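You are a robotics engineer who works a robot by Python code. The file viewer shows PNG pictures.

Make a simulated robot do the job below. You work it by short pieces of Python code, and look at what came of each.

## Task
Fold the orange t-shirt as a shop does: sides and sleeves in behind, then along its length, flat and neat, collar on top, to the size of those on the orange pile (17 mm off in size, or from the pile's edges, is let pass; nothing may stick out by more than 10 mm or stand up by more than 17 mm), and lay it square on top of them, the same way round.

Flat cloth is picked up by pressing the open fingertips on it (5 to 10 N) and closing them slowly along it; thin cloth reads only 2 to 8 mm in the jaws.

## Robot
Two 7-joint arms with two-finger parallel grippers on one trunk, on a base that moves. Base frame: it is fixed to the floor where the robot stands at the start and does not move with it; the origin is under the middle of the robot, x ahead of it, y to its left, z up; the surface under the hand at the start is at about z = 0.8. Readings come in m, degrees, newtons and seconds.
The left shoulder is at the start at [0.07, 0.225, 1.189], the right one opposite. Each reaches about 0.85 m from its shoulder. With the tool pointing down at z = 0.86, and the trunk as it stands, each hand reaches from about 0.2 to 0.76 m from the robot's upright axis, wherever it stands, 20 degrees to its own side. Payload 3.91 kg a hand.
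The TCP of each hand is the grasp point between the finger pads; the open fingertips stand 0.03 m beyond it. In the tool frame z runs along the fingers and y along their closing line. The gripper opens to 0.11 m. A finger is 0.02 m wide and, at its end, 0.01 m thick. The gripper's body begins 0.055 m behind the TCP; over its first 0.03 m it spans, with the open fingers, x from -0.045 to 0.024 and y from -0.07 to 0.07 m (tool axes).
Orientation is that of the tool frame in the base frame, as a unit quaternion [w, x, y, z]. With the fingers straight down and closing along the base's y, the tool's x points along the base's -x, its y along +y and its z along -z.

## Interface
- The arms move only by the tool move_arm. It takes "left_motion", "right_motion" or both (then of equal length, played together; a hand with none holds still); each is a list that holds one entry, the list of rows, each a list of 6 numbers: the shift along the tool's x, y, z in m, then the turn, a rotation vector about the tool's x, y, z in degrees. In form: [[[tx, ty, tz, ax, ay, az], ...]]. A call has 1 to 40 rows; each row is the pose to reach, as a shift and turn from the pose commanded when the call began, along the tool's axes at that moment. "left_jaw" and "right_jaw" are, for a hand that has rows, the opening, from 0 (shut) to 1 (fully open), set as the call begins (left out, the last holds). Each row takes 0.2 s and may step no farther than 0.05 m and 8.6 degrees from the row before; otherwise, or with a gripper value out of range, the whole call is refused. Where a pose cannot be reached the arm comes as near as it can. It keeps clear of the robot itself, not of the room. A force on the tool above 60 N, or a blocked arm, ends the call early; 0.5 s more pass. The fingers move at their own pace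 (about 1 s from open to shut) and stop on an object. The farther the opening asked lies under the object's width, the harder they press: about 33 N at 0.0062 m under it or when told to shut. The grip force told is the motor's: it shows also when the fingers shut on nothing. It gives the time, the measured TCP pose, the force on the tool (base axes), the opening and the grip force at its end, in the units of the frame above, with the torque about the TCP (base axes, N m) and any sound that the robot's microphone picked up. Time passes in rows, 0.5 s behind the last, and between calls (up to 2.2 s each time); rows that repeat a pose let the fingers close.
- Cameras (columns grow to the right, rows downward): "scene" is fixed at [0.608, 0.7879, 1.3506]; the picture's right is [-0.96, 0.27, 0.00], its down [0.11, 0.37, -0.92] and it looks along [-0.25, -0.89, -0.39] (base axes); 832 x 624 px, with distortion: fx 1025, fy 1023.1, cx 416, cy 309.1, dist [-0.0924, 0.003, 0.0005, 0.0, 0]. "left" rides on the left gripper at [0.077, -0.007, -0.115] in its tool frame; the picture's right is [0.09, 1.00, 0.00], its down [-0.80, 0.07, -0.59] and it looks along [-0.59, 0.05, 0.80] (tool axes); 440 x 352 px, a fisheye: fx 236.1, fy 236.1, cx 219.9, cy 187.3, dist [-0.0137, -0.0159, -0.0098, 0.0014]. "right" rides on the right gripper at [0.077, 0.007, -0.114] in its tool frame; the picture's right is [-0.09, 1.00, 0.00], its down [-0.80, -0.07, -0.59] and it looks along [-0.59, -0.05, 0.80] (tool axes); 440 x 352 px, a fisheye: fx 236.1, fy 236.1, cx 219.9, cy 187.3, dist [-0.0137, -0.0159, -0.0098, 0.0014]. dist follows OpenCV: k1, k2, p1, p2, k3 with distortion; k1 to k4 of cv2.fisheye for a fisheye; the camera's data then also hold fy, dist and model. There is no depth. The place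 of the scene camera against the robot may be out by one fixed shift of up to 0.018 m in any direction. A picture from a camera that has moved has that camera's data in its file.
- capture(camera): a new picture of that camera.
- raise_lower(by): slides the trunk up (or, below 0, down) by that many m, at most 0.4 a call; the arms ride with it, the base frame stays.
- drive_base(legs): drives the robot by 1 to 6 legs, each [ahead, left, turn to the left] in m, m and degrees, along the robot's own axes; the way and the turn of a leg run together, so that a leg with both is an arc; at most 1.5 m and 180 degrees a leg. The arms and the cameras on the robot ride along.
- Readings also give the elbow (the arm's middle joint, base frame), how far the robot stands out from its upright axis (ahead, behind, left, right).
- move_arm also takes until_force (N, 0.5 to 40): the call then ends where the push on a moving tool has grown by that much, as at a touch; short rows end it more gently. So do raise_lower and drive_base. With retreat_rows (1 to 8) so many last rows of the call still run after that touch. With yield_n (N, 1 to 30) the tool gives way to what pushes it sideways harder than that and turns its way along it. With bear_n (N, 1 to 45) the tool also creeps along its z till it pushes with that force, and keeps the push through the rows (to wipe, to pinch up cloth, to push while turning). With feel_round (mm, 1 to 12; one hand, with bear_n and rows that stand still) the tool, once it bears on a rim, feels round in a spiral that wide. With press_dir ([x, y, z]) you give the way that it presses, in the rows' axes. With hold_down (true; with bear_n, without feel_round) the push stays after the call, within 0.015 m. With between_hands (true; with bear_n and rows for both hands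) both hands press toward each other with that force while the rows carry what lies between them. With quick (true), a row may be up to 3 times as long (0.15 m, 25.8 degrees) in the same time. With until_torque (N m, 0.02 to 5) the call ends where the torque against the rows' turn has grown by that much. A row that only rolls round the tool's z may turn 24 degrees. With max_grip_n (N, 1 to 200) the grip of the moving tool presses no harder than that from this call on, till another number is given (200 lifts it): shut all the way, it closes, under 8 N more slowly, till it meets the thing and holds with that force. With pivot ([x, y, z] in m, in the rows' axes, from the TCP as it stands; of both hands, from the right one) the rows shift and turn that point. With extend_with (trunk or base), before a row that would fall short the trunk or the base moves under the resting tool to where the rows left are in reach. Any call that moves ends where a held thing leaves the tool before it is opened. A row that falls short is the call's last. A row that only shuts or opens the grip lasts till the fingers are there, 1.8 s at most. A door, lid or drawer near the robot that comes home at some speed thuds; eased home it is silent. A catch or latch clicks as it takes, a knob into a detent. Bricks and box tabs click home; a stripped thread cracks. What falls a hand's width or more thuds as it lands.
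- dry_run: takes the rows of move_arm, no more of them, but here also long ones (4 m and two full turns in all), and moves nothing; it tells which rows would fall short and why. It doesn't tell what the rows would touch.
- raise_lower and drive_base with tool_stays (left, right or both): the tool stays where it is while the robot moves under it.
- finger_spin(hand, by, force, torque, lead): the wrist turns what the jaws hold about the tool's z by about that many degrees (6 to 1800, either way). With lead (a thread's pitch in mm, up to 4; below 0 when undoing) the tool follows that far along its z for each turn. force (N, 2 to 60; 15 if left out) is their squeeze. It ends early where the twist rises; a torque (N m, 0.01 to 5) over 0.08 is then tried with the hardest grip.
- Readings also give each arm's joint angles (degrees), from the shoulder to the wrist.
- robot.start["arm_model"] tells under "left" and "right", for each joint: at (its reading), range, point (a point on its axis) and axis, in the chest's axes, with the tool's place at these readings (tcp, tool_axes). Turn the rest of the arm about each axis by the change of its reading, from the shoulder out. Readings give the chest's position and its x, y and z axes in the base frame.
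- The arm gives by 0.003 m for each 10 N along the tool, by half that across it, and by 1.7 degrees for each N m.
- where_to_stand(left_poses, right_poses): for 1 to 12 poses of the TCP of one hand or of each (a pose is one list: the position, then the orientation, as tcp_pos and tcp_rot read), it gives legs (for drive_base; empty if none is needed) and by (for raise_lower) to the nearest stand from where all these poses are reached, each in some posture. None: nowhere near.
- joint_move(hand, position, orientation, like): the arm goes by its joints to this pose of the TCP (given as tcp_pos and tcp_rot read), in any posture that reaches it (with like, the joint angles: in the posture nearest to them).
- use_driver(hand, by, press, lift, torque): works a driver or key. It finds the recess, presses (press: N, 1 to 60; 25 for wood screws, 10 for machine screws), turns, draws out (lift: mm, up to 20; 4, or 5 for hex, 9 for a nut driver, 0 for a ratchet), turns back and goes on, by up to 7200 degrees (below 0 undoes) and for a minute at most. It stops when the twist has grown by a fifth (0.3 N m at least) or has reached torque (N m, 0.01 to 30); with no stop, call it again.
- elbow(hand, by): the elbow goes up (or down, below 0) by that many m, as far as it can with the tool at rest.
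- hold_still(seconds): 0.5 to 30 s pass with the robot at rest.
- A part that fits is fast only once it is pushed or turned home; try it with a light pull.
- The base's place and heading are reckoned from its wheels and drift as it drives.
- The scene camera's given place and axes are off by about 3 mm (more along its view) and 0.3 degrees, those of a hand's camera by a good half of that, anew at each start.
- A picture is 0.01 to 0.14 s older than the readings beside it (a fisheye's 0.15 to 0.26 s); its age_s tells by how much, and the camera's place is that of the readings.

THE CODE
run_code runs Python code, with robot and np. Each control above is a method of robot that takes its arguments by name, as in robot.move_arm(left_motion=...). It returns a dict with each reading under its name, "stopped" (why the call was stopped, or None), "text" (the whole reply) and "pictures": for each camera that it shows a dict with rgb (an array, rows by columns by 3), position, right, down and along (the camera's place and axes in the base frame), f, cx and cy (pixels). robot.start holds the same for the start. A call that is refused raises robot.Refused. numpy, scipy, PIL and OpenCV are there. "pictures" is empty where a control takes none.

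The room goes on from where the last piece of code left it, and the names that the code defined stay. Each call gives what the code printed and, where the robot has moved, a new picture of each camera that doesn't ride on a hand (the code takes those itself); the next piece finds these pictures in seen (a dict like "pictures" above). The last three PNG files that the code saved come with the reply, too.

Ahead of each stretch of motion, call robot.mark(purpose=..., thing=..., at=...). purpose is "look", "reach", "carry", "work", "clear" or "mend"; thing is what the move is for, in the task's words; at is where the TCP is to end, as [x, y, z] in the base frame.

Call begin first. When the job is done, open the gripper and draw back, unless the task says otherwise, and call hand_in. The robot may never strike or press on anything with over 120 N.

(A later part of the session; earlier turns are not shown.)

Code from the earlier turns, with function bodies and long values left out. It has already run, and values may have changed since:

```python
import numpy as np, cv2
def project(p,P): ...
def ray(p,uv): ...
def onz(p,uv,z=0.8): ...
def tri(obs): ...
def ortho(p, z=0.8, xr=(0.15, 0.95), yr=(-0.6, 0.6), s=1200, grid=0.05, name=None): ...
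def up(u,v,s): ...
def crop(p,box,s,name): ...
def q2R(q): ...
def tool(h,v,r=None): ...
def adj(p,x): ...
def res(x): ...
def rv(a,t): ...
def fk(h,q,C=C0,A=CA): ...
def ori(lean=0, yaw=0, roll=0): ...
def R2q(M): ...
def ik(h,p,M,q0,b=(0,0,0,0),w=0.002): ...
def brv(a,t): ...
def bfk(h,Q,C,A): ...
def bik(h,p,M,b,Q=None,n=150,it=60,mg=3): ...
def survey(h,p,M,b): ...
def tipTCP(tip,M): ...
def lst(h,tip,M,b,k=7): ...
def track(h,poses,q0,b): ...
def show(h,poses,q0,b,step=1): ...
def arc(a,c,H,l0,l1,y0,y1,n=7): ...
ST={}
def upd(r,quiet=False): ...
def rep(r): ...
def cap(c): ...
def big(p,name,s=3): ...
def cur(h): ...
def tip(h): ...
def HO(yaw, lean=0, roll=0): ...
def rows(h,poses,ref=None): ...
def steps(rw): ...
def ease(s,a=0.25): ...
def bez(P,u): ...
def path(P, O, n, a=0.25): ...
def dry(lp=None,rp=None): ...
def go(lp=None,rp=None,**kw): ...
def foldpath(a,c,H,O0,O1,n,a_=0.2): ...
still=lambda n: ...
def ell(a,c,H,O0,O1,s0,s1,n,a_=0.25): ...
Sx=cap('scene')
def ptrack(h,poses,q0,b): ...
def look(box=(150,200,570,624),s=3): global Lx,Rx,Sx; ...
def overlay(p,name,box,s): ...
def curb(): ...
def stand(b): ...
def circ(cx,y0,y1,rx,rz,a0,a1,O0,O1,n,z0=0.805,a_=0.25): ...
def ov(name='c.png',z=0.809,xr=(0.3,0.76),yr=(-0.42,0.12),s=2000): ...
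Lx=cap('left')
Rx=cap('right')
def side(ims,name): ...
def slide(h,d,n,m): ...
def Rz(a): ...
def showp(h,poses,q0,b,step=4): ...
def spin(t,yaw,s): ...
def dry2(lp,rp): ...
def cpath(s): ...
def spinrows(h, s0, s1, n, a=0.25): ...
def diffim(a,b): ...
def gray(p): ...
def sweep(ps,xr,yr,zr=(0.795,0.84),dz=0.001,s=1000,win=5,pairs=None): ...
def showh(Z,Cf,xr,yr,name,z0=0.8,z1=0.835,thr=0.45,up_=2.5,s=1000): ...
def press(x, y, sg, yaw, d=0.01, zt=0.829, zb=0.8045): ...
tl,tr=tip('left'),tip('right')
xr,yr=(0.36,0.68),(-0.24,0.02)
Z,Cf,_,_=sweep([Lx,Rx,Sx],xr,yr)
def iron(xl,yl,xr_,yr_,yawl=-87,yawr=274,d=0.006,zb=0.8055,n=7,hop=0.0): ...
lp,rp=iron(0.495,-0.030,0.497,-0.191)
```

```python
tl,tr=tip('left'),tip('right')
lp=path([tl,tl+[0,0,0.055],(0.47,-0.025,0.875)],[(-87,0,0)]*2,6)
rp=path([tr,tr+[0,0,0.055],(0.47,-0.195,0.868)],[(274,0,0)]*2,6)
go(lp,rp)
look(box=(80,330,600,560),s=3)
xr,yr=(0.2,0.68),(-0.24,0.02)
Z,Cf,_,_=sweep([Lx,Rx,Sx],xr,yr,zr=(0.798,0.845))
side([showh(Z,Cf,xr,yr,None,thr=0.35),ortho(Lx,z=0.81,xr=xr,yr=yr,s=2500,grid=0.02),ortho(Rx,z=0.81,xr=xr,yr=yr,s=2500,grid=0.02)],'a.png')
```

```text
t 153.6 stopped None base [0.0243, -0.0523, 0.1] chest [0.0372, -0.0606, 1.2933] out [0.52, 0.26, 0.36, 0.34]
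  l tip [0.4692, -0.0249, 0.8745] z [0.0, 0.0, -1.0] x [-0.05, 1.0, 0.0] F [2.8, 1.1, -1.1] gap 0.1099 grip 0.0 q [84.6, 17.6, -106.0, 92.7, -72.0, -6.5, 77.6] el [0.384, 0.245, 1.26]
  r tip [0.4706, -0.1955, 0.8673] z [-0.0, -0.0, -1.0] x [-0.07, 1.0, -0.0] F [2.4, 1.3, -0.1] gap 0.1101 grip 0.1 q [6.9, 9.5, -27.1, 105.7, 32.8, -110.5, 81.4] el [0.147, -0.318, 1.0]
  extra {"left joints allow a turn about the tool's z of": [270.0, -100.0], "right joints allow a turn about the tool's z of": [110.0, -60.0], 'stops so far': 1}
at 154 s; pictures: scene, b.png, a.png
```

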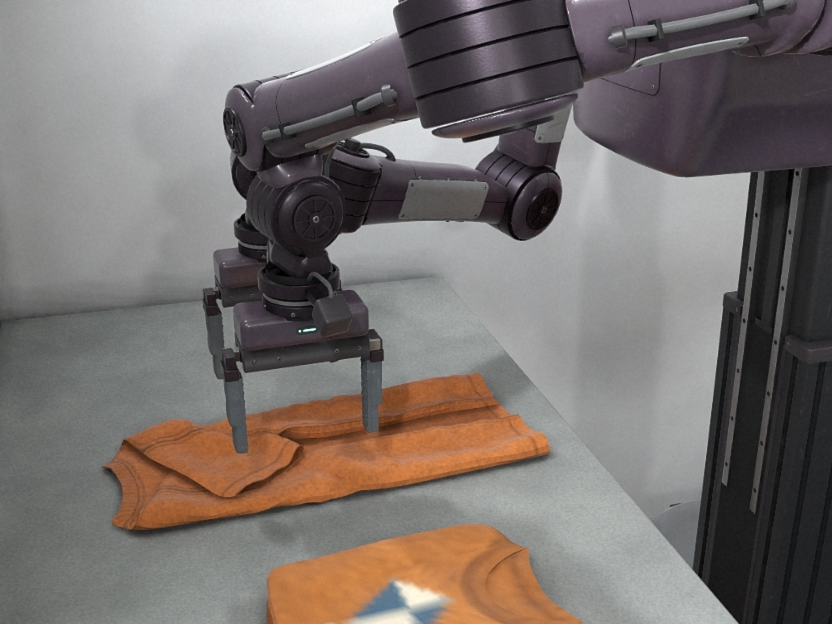

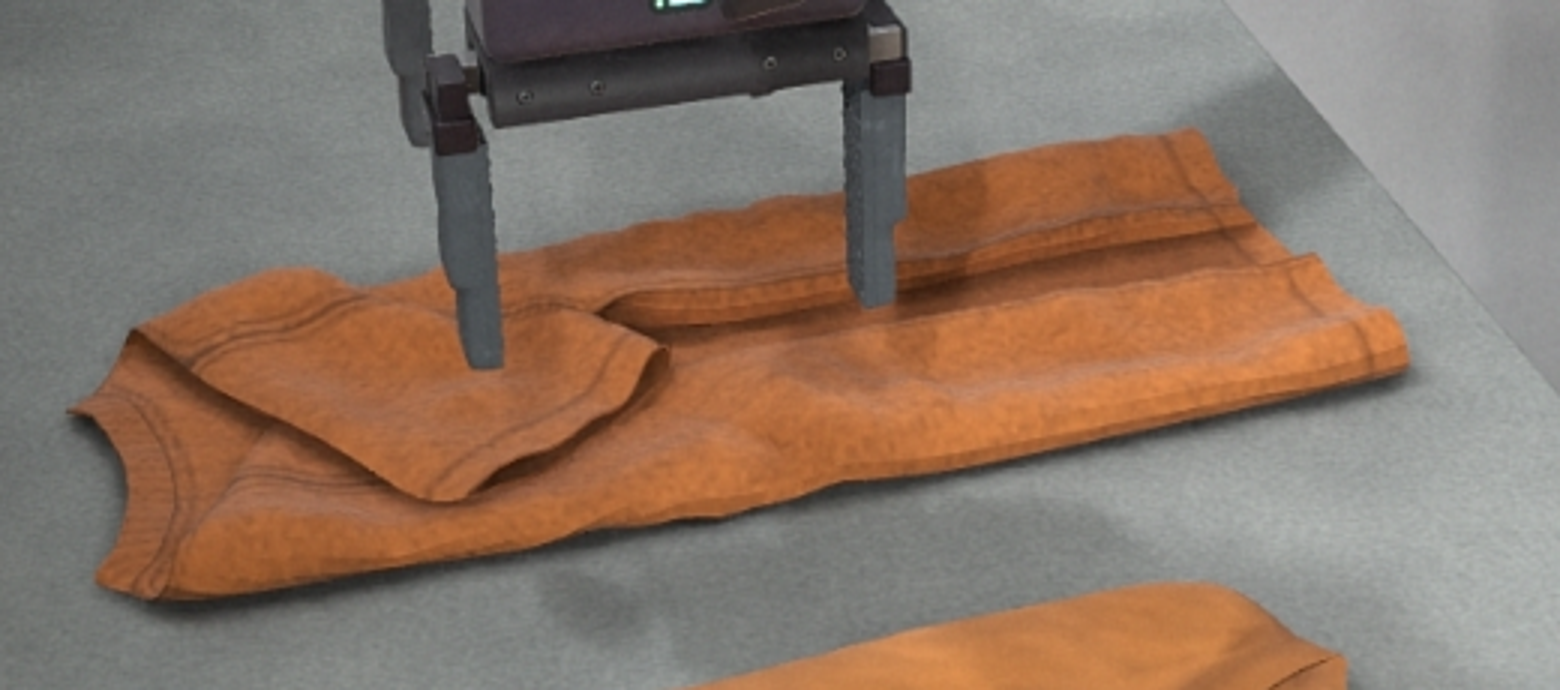

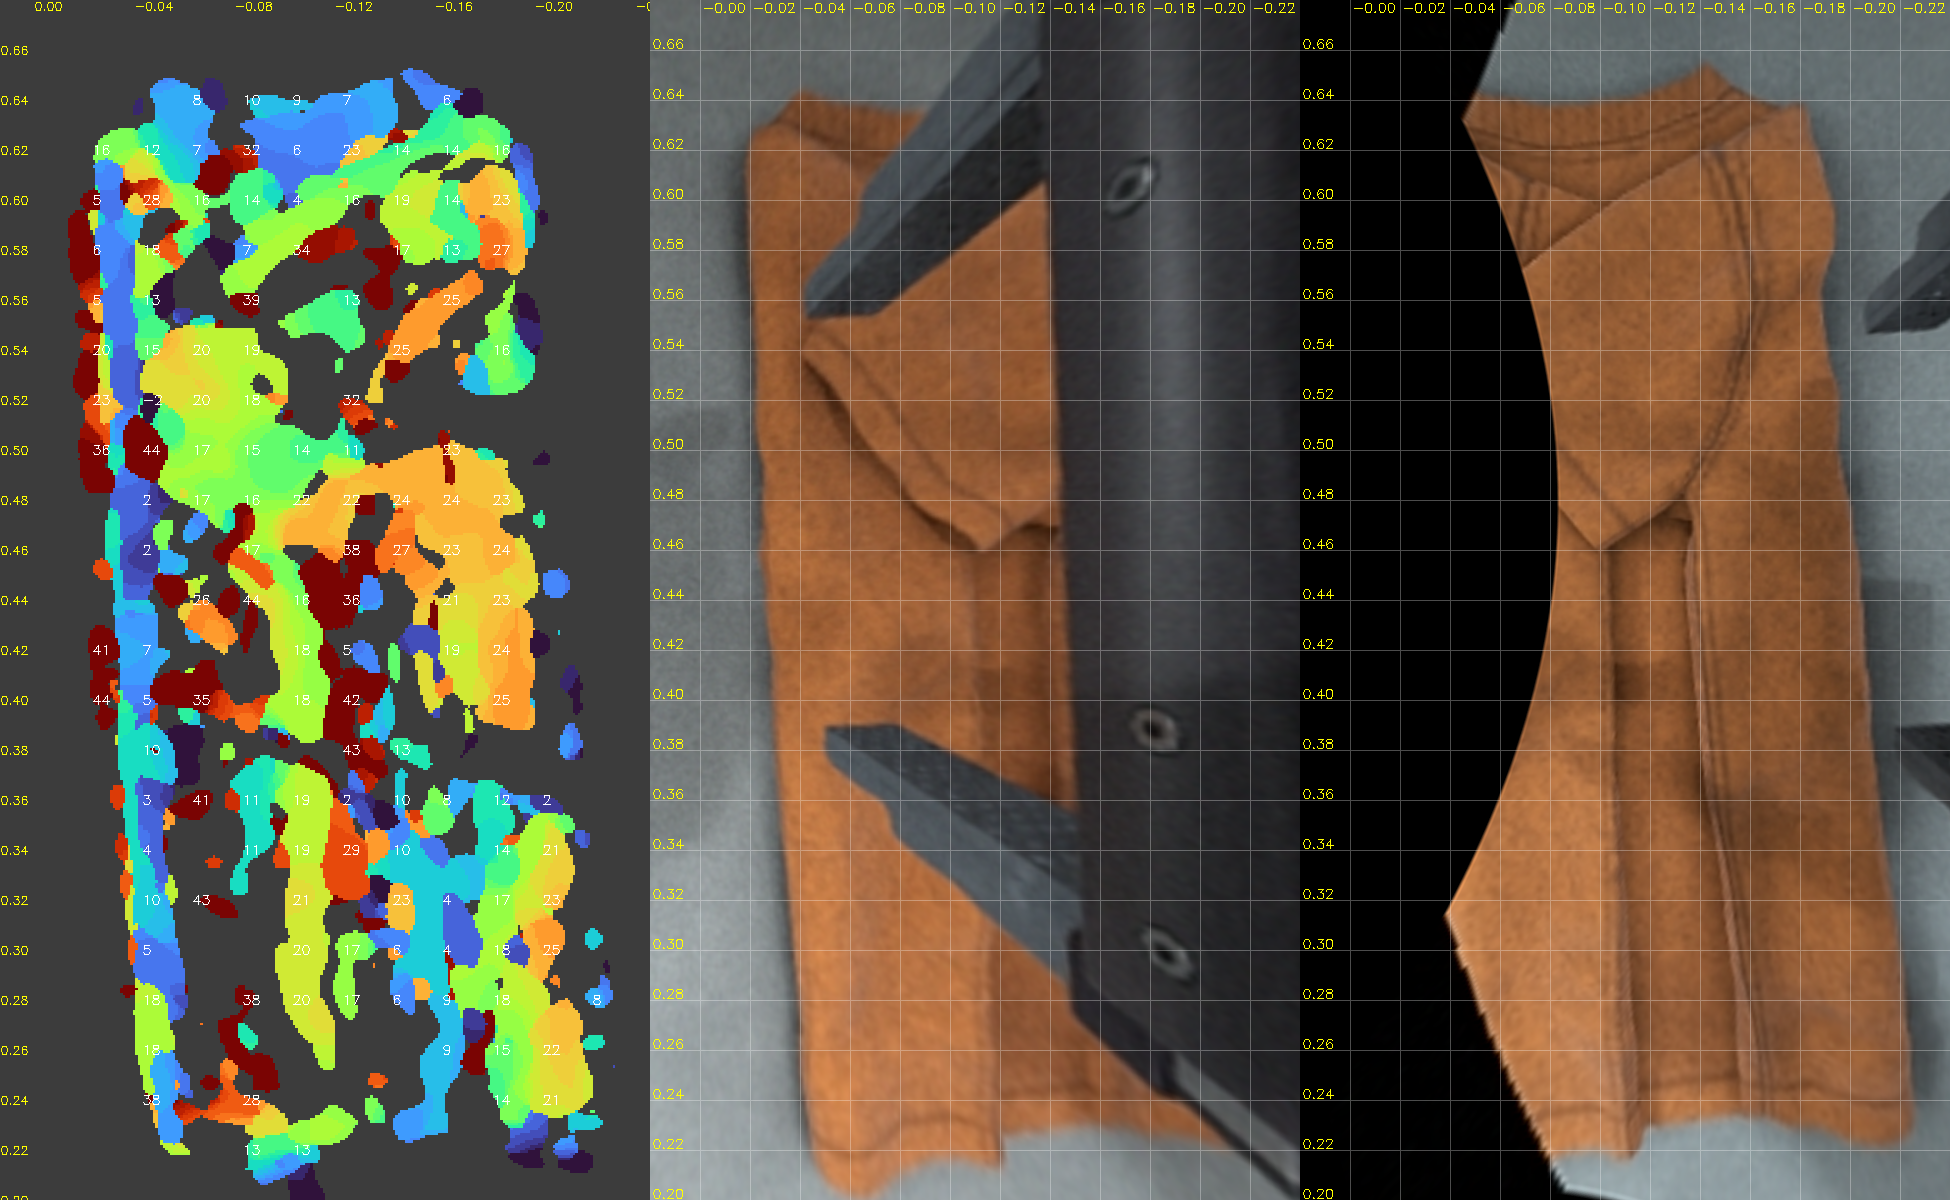

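```python
robot.mark(purpose='mend',thing='orange t-shirt (pull out the ruck at the shoulders)',at=[0.565,-0.18,0.835])
tl,tr=tip('left'),tip('right')
lp=path([tl,(0.553,-0.034,0.875),(0.553,-0.034,0.84),(0.553,-0.036,0.8065)],[(-87,0,0)]*2,9)
rp=path([tr,(0.556,-0.181,0.868),(0.556,-0.181,0.84),(0.556,-0.179,0.806)],[(274,0,0)]*2,9)
go(lp,rp,left_jaw=0.9,right_jaw=0.85)
def shift(h,d,n,w=0):
    M=cur(h)[1];return [[np.r_[M.T@np.array(d)*float(ease(max(0,i+1-w)/(n-w))),0,0,0].round(5).tolist() for i in range(n)]]
r=upd(robot.move_arm(left_motion=shift('left',(0.007,0.0004,0),6,2),right_motion=shift('right',(0.009,0.0005,0),6,2),left_jaw=1.0,right_jaw=1.0,bear_n=6))
look(box=(80,330,600,560),s=3)
```

```text
t 155.9 stopped None base [0.0243, -0.0523, 0.1] chest [0.0377, -0.0605, 1.2933] out [0.59, 0.26, 0.3, 0.29]
  l tip [0.5534, -0.0361, 0.8072] z [-0.0, -0.0, -1.0] x [-0.06, 1.0, 0.0] F [0.4, -0.5, 1.7] gap 0.0989 grip 0.1 q [78.0, 5.0, -110.1, 60.4, -65.2, -0.6, 60.7] el [0.387, 0.18, 1.224]
  r tip [0.5561, -0.1777, 0.8069] z [-0.0, 0.01, -1.0] x [-0.07, 1.0, 0.01] F [1.6, 0.4, 2.4] gap 0.0931 grip 0.1 q [17.9, -2.8, -19.8, 78.2, 30.4, -96.4, 75.5] el [0.204, -0.256, 1.014]
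  extra {"left joints allow a turn about the tool's z of": [260.0, -200.0], "right joints allow a turn about the tool's z of": [140.0, -90.0], 'stops so far': 1}
t 157.9 stopped None base [0.0242, -0.0523, 0.1] chest [0.0352, -0.0604, 1.2934] out [0.61, 0.26, 0.3, 0.29]
  l tip [0.5587, -0.0356, 0.8044] z [-0.0, -0.0, -1.0] x [-0.06, 1.0, 0.0] F [-3.6, 0.5, 6.4] gap 0.1098 grip 0.1 q [77.6, 3.7, -110.5, 57.2, -65.0, 0.6, 59.1] el [0.386, 0.174, 1.221]
  r tip [0.5638, -0.178, 0.8045] z [-0.0, 0.01, -1.0] x [-0.07, 1.0, 0.01] F [-2.7, 0.9, 6.2] gap 0.1101 grip 0.0 q [19.4, -3.8, -18.7, 75.3, 29.9, -95.2, 75.1] el [0.211, -0.251, 1.017]
  extra {"left joints allow a turn about the tool's z of": [250.0, -210.0], "right joints allow a turn about the tool's z of": [100.0, -100.0], 'stops so far': 1}
at 158 s; pictures: scene, a.png, b.png
```

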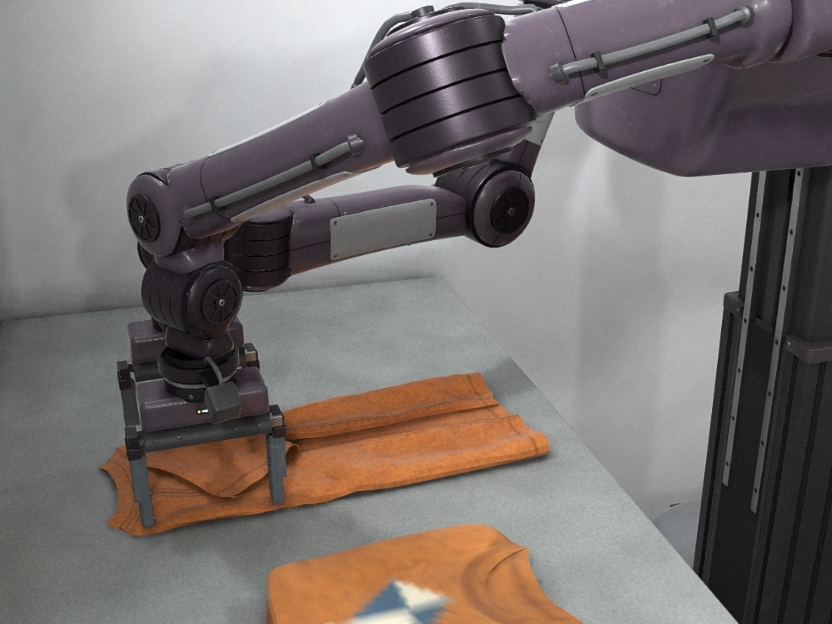

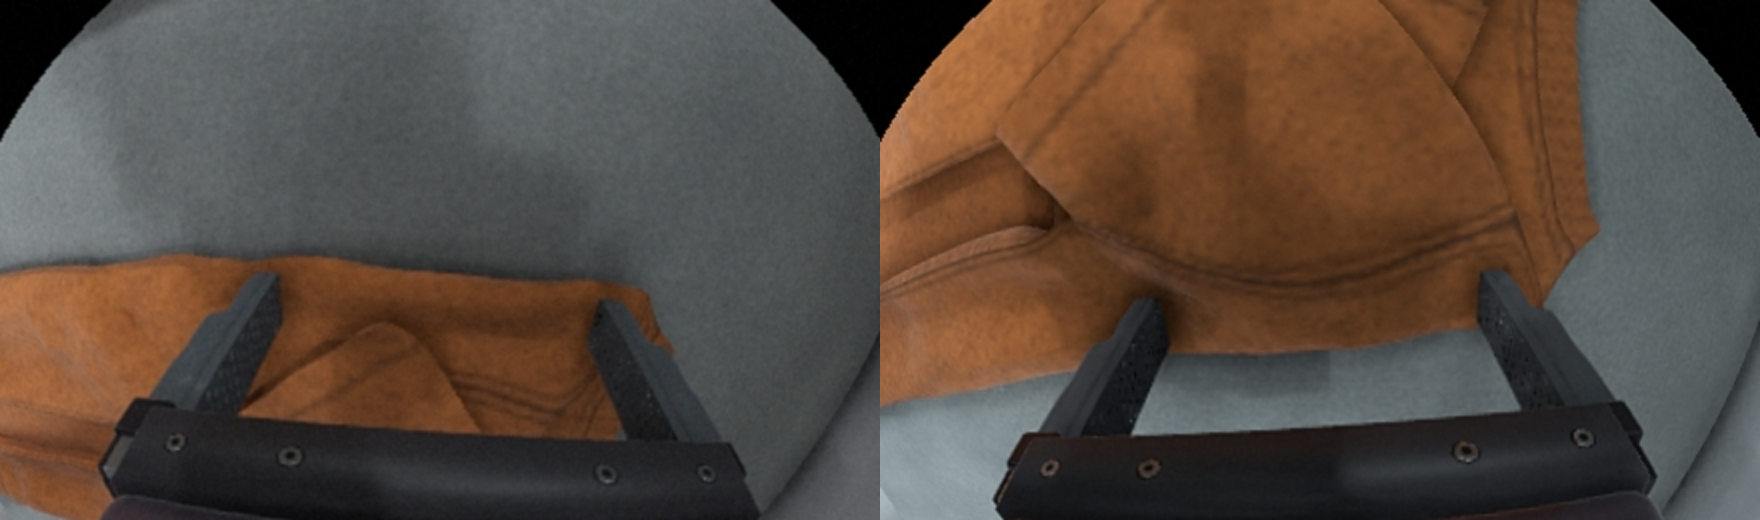

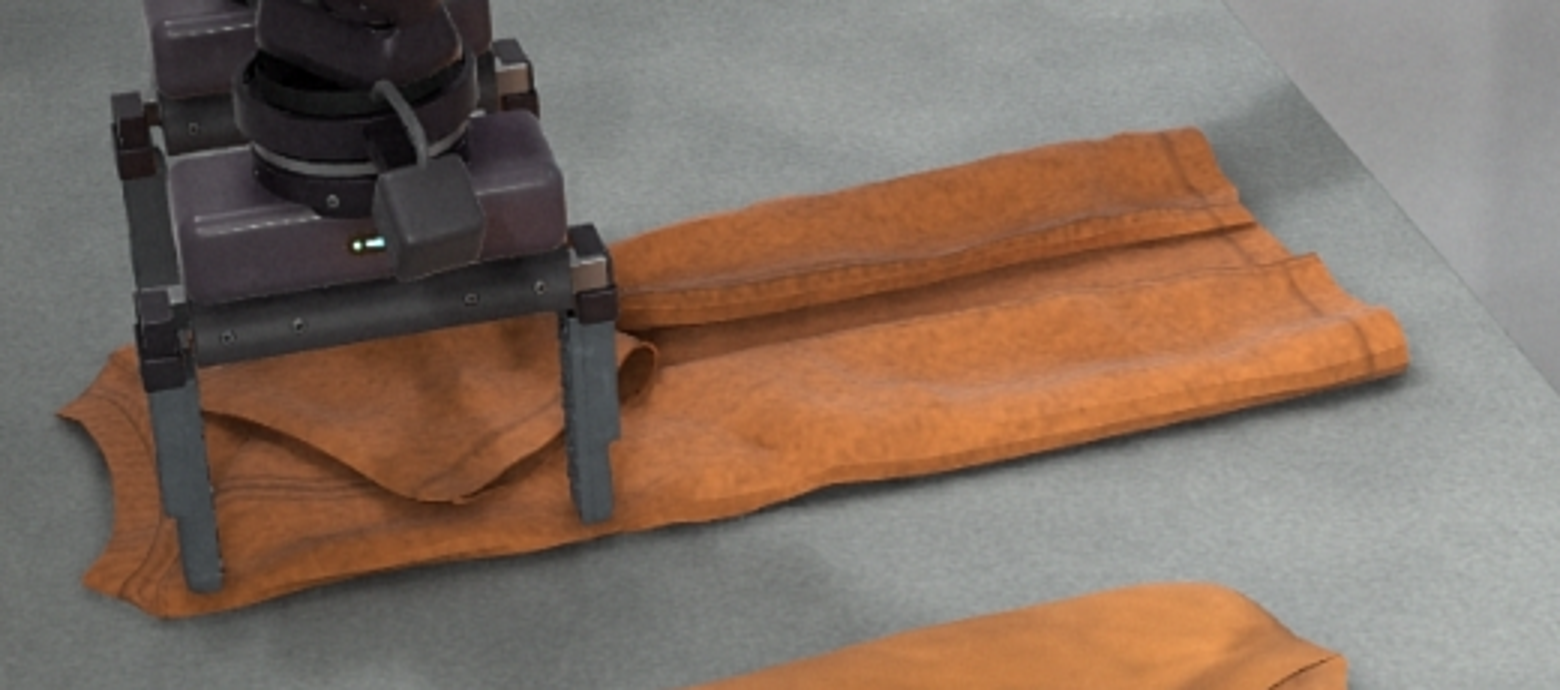

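```python
robot.mark(purpose='reach',thing='orange t-shirt (hem corners)',at=[0.24,-0.068,0.88])
tl,tr=tip('left'),tip('right')
lp=path([tl,tl+[0,0,0.07],(0.40,-0.05,0.875),(0.26,-0.066,0.87),(0.238,-0.068,0.85)],[(-87,0,0),(-87,0,0),(-86,3,2),(-85.5,3,4)],15)
rp=path([tr,tr+[0,0,0.07],(0.40,-0.19,0.87),(0.27,-0.196,0.865),(0.248,-0.196,0.85)],[(274,0,0),(274,0,0),(274,-3,2),(274.5,-3,4)],15)
dry(lp,rp)
showp('right',rp,np.array(ST['right_joint angles']),curb(),3)
```

```text
steps L (np.float64(0.041), np.float64(0.6))
steps R (np.float64(0.04), np.float64(0.6))
every row is in reach
   r [0.564, -0.178, 0.808] [20, -4, -17, 73, 29, -94, 74] [0.22, -0.25, 1.02] 0.0
   r [0.534, -0.18, 0.843] [16, 0, -22, 86, 31, -102, 76] [0.2, -0.28, 1.01] 0.0
   r [0.429, -0.187, 0.864] [0, 11, -28, 111, 35, -108, 80] [0.12, -0.33, 1.0] 0.0
   r [0.315, -0.193, 0.862] [-19, 23, -34, 131, 40, -101, 86] [0.02, -0.39, 1.02] 0.0
   r [0.254, -0.196, 0.853] [-31, 30, -38, 138, 43, -91, 89] [-0.03, -0.42, 1.06] 0.0
   r [0.248, -0.196, 0.85] [-32, 30, -38, 138, 43, -89, 89] [-0.03, -0.43, 1.06] 0.0
at 158 s; pictures: scene
```

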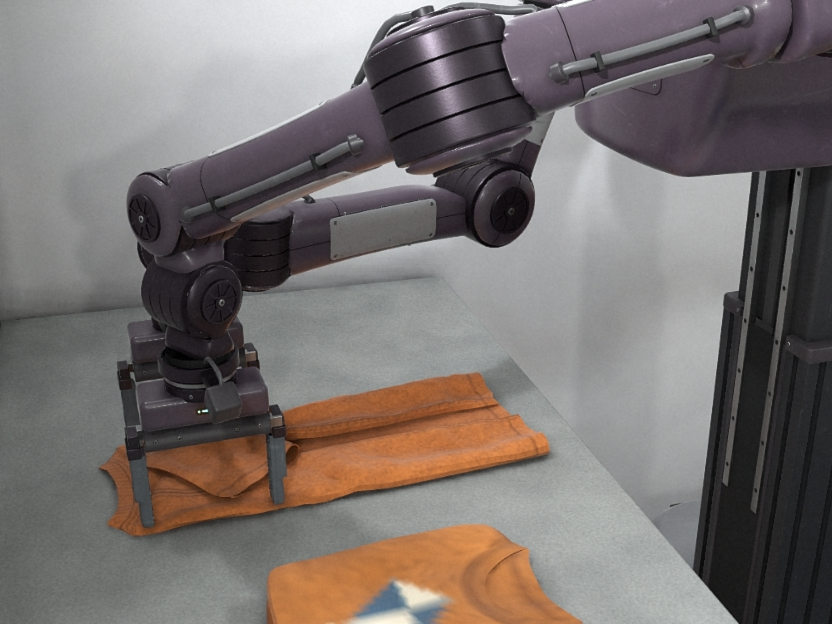

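```python
go(lp,rp)
look(box=(80,300,620,560),s=3)
xr,yr=(0.17,0.40),(-0.26,0.0)
side([ortho(Lx,z=0.807,xr=xr,yr=yr,s=3000,grid=0.02),ortho(Rx,z=0.807,xr=xr,yr=yr,s=3000,grid=0.02)],'a.png')
ov(z=0.806,xr=(0.17,0.7),yr=(-0.3,0.02))
```

```text
t 161.6 stopped None base [0.0243, -0.0522, 0.1] chest [0.0349, -0.0615, 1.2929] out [0.45, 0.26, 0.28, 0.47]
  l tip [0.2391, -0.0668, 0.8474] z [0.08, -0.05, -1.0] x [-0.08, 1.0, -0.06] F [2.2, -1.7, 0.1] gap 0.1101 grip 0.1 q [80.8, 1.0, -118.8, 122.4, -69.3, -28.8, 124.0] el [0.389, 0.16, 1.235]
  r tip [0.2495, -0.1966, 0.8476] z [0.06, 0.06, -1.0] x [-0.07, 1.0, 0.05] F [0.3, -1.8, -2.0] gap 0.1101 grip 0.2 q [-28.9, 34.6, -44.2, 138.3, 51.0, -89.5, 88.7] el [-0.017, -0.436, 1.062]
  extra {"left joints allow a turn about the tool's z of": [180.0, -50.0], "right joints allow a turn about the tool's z of": [100.0, -310.0], 'stops so far': 1}
at 162 s; pictures: scene, b.png, a.png, c.png
```

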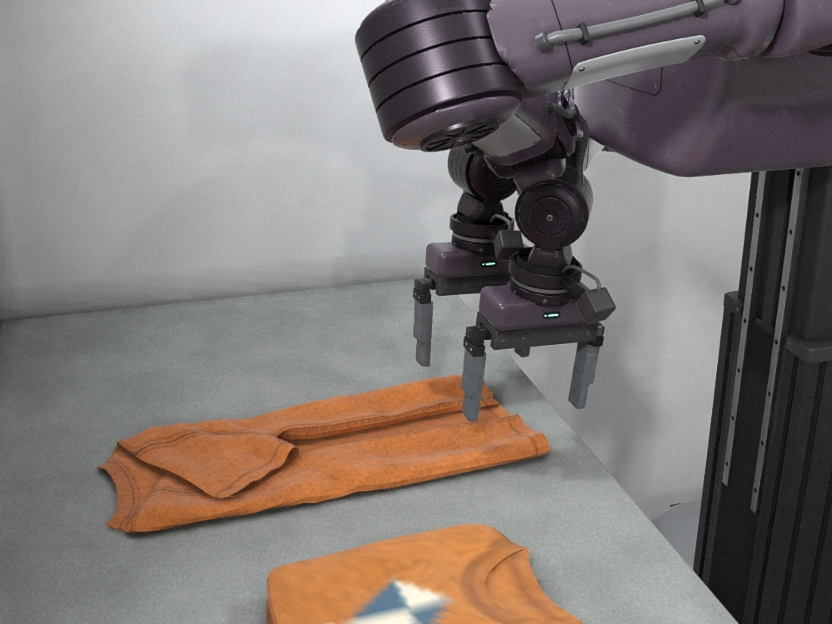

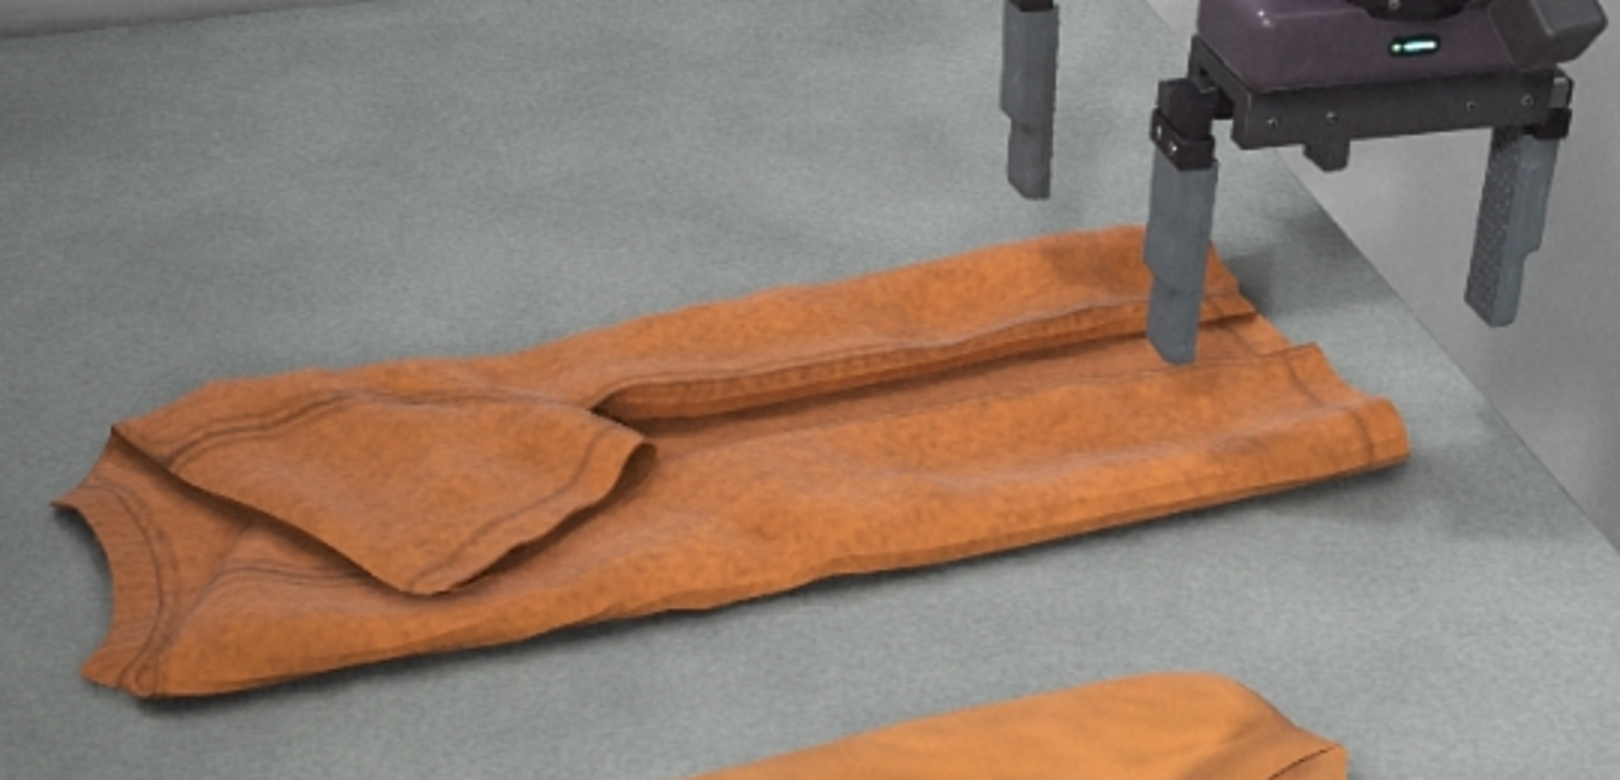

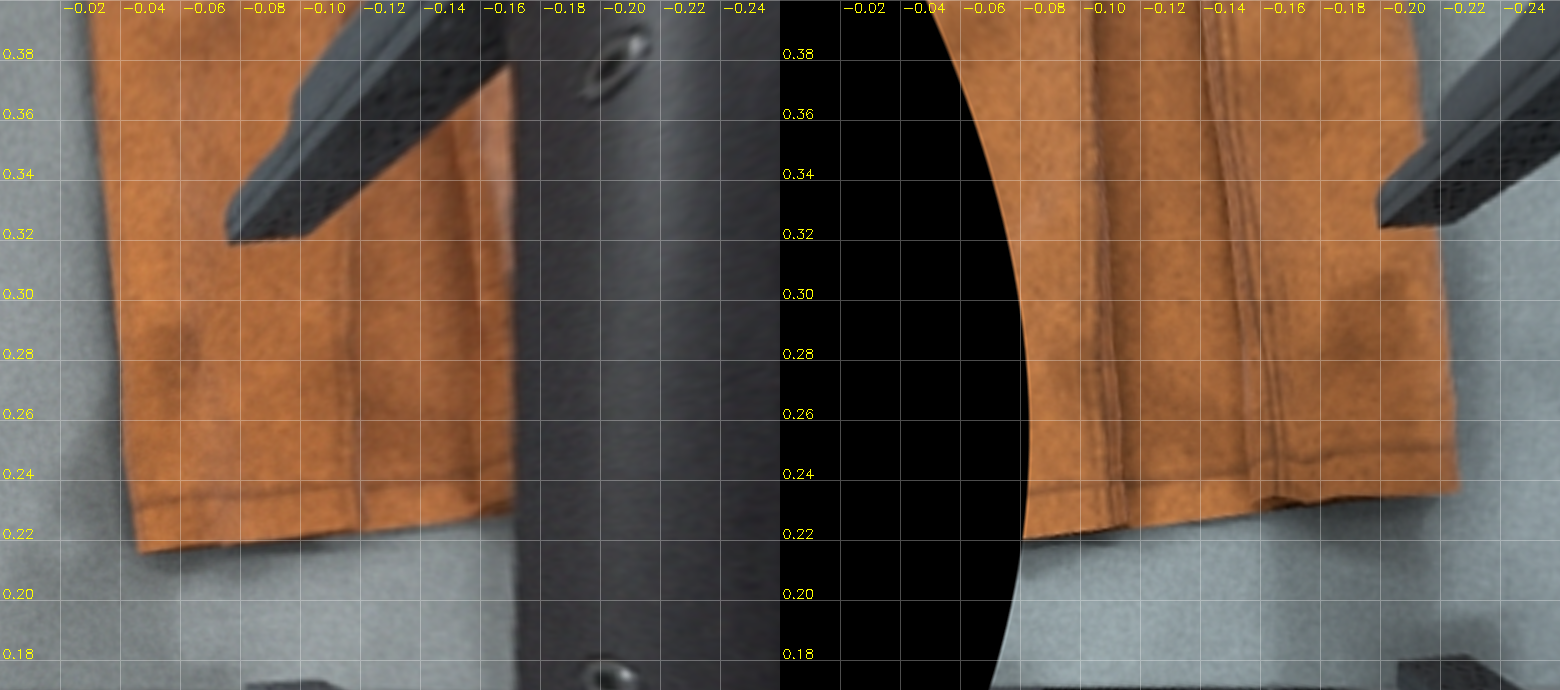

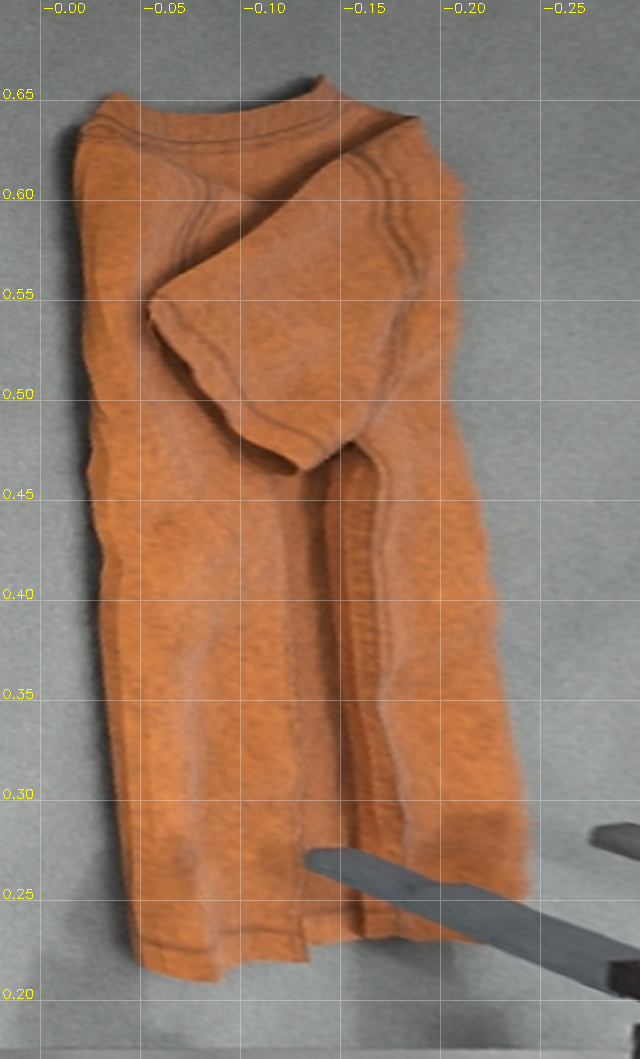

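```python
robot.mark(purpose='reach',thing='orange t-shirt (hem corners)',at=[0.228,-0.071,0.834])
tl,tr=tip('left'),tip('right')
gl=np.array([0.2315,-0.072,0.8052]);gr=np.array([0.2465,-0.199,0.8052])
lp=path([tl,gl+[0,0,0.04],gl+[0,0,0.035],gl+[0,0,0.02],gl],[(-85.5,3,4),(-84,3,7),(-84,3,7)],9)
rp=path([tr,gr+[0,0,0.04],gr+[0,0,0.035],gr+[0,0,0.02],gr],[(274.5,-3,4),(276,-3,7),(276,-3,7)],9)
t=dry2(lp+[(gl,HO(-84,3,11)),(gl+[0.005,0,0.02],HO(-84,3,11))],rp+[(gr,HO(276,-3,11)),(gr+[0.005,0,0.02],HO(276,-3,11))]);print(t)
if t.startswith('every'):
    go(lp,rp,left_jaw=0.33,right_jaw=0.33)
    look(box=(400,330,620,500),s=6)
```

```text
left hand would fall short: row 11 (row 11: the arm would meet the robot's body; short by 0.02 m and 2.0 degrees; another posture of the arm reaches the last pose; with extend_with the robot looks for a place from which the rows are in reach)
at 162 s; pictures: scene
```

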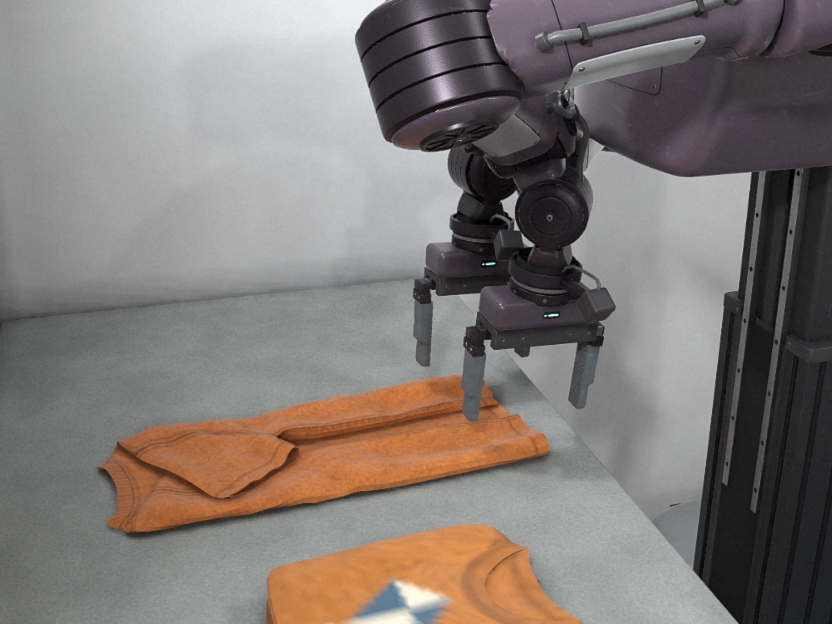

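```python
qR=np.array(ST['right_joint angles']);qL=np.array(ST['left_joint angles'])
for dz in (0.16,0.19):
  b1=(0.024,-0.052,0,dz);b2=(0.10,-0.075,0,dz)
  print('== trunk',dz)
  for h,y,yaw,ln,q in(('right',-0.19,274,-3,qR),('left',-0.06,-86,3,qL)):
    P=[((0.24,y,0.805),HO(yaw,ln,11)),((0.25,y,0.86),HO(yaw,ln,8)),((0.285,y,0.915),HO(yaw,ln,10)),((0.36,y,0.96),HO(yaw,ln,12))]
    q=showp(h,P,q,b1,1)
    P=[((0.436,y,0.96),HO(yaw,ln,12)),((0.50,y,0.95),HO(yaw,ln,5)),((0.57,y,0.91),HO(yaw,ln,-5)),((0.615,y,0.835),HO(yaw,ln,-20)),((0.665,y,0.825),HO(yaw,ln,-12))]
    q=showp(h,P,q,b2,1)
```

```text
== trunk 0.16
   r [0.24, -0.19, 0.805] [-48, 8, -22, 122, 24, -60, 83] [-0.12, -0.32, 1.14] 0.0
   r [0.25, -0.19, 0.86] [-40, 19, -32, 131, 40, -75, 81] [-0.08, -0.37, 1.12] 0.0
   r [0.285, -0.19, 0.915] [-26, 31, -41, 137, 47, -86, 89] [-0.01, -0.43, 1.11] 0.0
   r [0.36, -0.19, 0.96] [-12, 25, -36, 134, 43, -99, 87] [0.05, -0.4, 1.08] 0.0
   r [0.36, -0.19, 0.96] [-12, 25, -36, 134, 43, -99, 87] [0.05, -0.4, 1.08] 0.0
   r [0.436, -0.19, 0.96] [-8, 26, -42, 133, 41, -100, 94] [0.15, -0.43, 1.08] 0.0
   r [0.5, -0.19, 0.95] [1, 13, -33, 117, 39, -109, 83] [0.2, -0.37, 1.06] 0.0
   r [0.57, -0.19, 0.91] [14, 1, -25, 91, 36, -111, 74] [0.26, -0.31, 1.06] 0.0
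   r [0.615, -0.19, 0.835] [33, -9, -12, 47, 30, -102, 70] [0.35, -0.25, 1.11] 0.0
   r [0.665, -0.19, 0.825] [39, -11, -6, 37, 27, -89, 70] [0.37, -0.24, 1.13] 0.0
   r [0.665, -0.19, 0.825] [39, -11, -6, 37, 27, -89, 70] [0.37, -0.24, 1.13] 0.0
   l [0.24, -0.06, 0.805] [70, -4, -132, 107, -57, -41, 115] [0.37, 0.13, 1.23] 0.0
   l [0.25, -0.06, 0.86] [76, 0, -125, 115, -64, -34, 118] [0.39, 0.15, 1.27] 0.0
   l [0.285, -0.06, 0.915] [84, 3, -118, 120, -70, -29, 120] [0.39, 0.17, 1.31] 0.0
   l [0.36, -0.06, 0.96] [92, 9, -112, 118, -70, -20, 111] [0.39, 0.2, 1.35] 0.0
   l [0.36, -0.06, 0.96] [92, 9, -112, 118, -70, -20, 111] [0.39, 0.2, 1.35] 0.0
   l [0.436, -0.06, 0.96] [93, 13, -114, 121, -69, -21, 109] [0.47, 0.2, 1.36] 0.0
   l [0.5, -0.06, 0.95] [92, 17, -113, 106, -64, -9, 91] [0.46, 0.22, 1.35] 0.0
   l [0.57, -0.06, 0.91] [87, 10, -115, 78, -62, 8, 73] [0.47, 0.18, 1.33] 0.0
   l [0.615, -0.06, 0.835] [72, -15, -144, 21, -58, 52, 56] [0.44, 0.05, 1.25] 0.0051
   l [0.665, -0.06, 0.825] [66, -19, -144, 7, -58, 50, 52] [0.42, 0.03, 1.22] 0.0184
   l [0.665, -0.06, 0.825] [66, -19, -144, 7, -58, 50, 52] [0.42, 0.03, 1.22] 0.0184
== trunk 0.19
   r [0.24, -0.19, 0.805] [-48, 3, -18, 116, 19, -56, 82] [-0.12, -0.29, 1.17] 0.0
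   r [0.25, -0.19, 0.86] [-44, 10, -26, 125, 33, -69, 79] [-0.1, -0.33, 1.15] 0.0
   r [0.285, -0.19, 0.915] [-32, 22, -35, 132, 44, -81, 82] [-0.04, -0.39, 1.13] 0.0
   r [0.36, -0.19, 0.96] [-17, 21, -34, 130, 42, -94, 83] [0.03, -0.38, 1.1] 0.0
   r [0.36, -0.19, 0.96] [-17, 21, -34, 130, 42, -94, 83] [0.03, -0.38, 1.1] 0.0
   r [0.436, -0.19, 0.96] [-12, 23, -40, 129, 41, -94, 90] [0.13, -0.41, 1.1] 0.0
   r [0.5, -0.19, 0.95] [-1, 10, -31, 114, 38, -103, 81] [0.18, -0.35, 1.08] 0.0
   r [0.57, -0.19, 0.91] [12, 0, -22, 87, 34, -105, 74] [0.26, -0.3, 1.09] 0.0
   r [0.615, -0.19, 0.835] [35, -10, -8, 39, 27, -95, 71] [0.36, -0.25, 1.15] 0.0
   r [0.665, -0.19, 0.825] [42, -11, -2, 27, 22, -81, 74] [0.39, -0.24, 1.18] 0.0
   r [0.665, -0.19, 0.825] [42, -11, -2, 27, 22, -81, 74] [0.39, -0.24, 1.18] 0.0
   l [0.24, -0.06, 0.805] [66, -4, -135, 102, -51, -42, 109] [0.36, 0.13, 1.25] 0.0
   l [0.25, -0.06, 0.86] [73, 0, -128, 110, -59, -36, 113] [0.38, 0.15, 1.28] 0.0
   l [0.285, -0.06, 0.915] [81, 2, -122, 116, -65, -31, 116] [0.39, 0.16, 1.32] 0.0
   l [0.36, -0.06, 0.96] [89, 8, -116, 115, -66, -23, 109] [0.4, 0.19, 1.37] 0.0
   l [0.36, -0.06, 0.96] [89, 8, -116, 115, -66, -23, 109] [0.4, 0.19, 1.37] 0.0
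   l [0.436, -0.06, 0.96] [90, 12, -118, 118, -65, -24, 107] [0.47, 0.19, 1.37] 0.0
   l [0.5, -0.06, 0.95] [90, 15, -117, 103, -60, -10, 90] [0.47, 0.21, 1.37] 0.0
   l [0.57, -0.06, 0.91] [85, 8, -119, 75, -58, 8, 72] [0.47, 0.17, 1.35] 0.0
   l [0.615, -0.06, 0.835] [64, -19, -144, 9, -61, 53, 50] [0.42, 0.04, 1.24] 0.0187
   l [0.665, -0.06, 0.825] [75, -10, -144, 34, -39, 41, 72] [0.45, 0.08, 1.29] 0.0324
   l [0.665, -0.06, 0.825] [75, -10, -144, 34, -39, 41, 72] [0.45, 0.08, 1.29] 0.0324
at 162 s; pictures: none, as the robot has not moved
```

```python
r=upd(robot.raise_lower(by=0.055,tool_stays='both'))
tl,tr=tip('left'),tip('right')
lp=path([tl,gl+[0,0,0.04],gl+[0,0,0.035],gl+[0,0,0.02],gl],[(-85.5,3,4),(-84,3,7),(-84,3,7)],9)
rp=path([tr,gr+[0,0,0.04],gr+[0,0,0.035],gr+[0,0,0.02],gr],[(274.5,-3,4),(276,-3,7),(276,-3,7)],9)
t=dry2(lp+[(gl,HO(-84,3,11)),(gl+[0.005,0,0.02],HO(-84,3,11))],rp+[(gr,HO(276,-3,11)),(gr+[0.005,0,0.02],HO(276,-3,11))]);print(t)
if t.startswith('every'):
    go(lp,rp,left_jaw=0.33,right_jaw=0.33)
    look(box=(400,330,620,500),s=6)
```

```text
t 163.2 stopped None base [0.0243, -0.0523, 0.1] chest [0.0351, -0.0619, 1.3467] out [0.44, 0.26, 0.28, 0.38]
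  l tip [0.2389, -0.0664, 0.8467] z [0.08, -0.05, -1.0] x [-0.08, 1.0, -0.05] F [-0.4, -1.7, 1.0] gap 0.1101 grip 0.0 q [75.3, 0.4, -125.6, 114.5, -61.2, -33.4, 115.9] el [0.382, 0.159, 1.259]
  r tip [0.2487, -0.1964, 0.8464] z [0.07, 0.06, -1.0] x [-0.08, 1.0, 0.05] F [-2.4, -1.8, 0.2] gap 0.1101 grip 0.1 q [-38.3, 16.5, -33.7, 128.5, 52.7, -78.2, 68.9] el [-0.073, -0.351, 1.108]
  extra {'stops so far': 1}
every row is in reach
t 166.5 stopped None base [0.0243, -0.0523, 0.1] chest [0.0347, -0.0614, 1.3467] out [0.43, 0.26, 0.28, 0.29]
  l tip [0.2318, -0.0721, 0.806] z [0.13, -0.04, -0.99] x [-0.1, 0.99, -0.05] F [0.8, -1.2, -1.5] gap 0.0366 grip 0.0 q [69.2, -3.6, -129.9, 107.3, -58.5, -39.0, 115.8] el [0.369, 0.139, 1.228]
  r tip [0.2476, -0.1984, 0.8057] z [0.11, 0.06, -0.99] x [-0.11, 0.99, 0.05] F [1.7, -0.2, 0.6] gap 0.036 grip 0.0 q [-47.7, -2.5, -19.5, 122.8, 35.4, -65.3, 60.8] el [-0.114, -0.257, 1.131]
  extra {"left joints allow a turn about the tool's z of": [80.0, -280.0], "right joints allow a turn about the tool's z of": [10.0, -360.0], 'stops so far': 1}
at 166 s; pictures: scene, a.png, b.png
```

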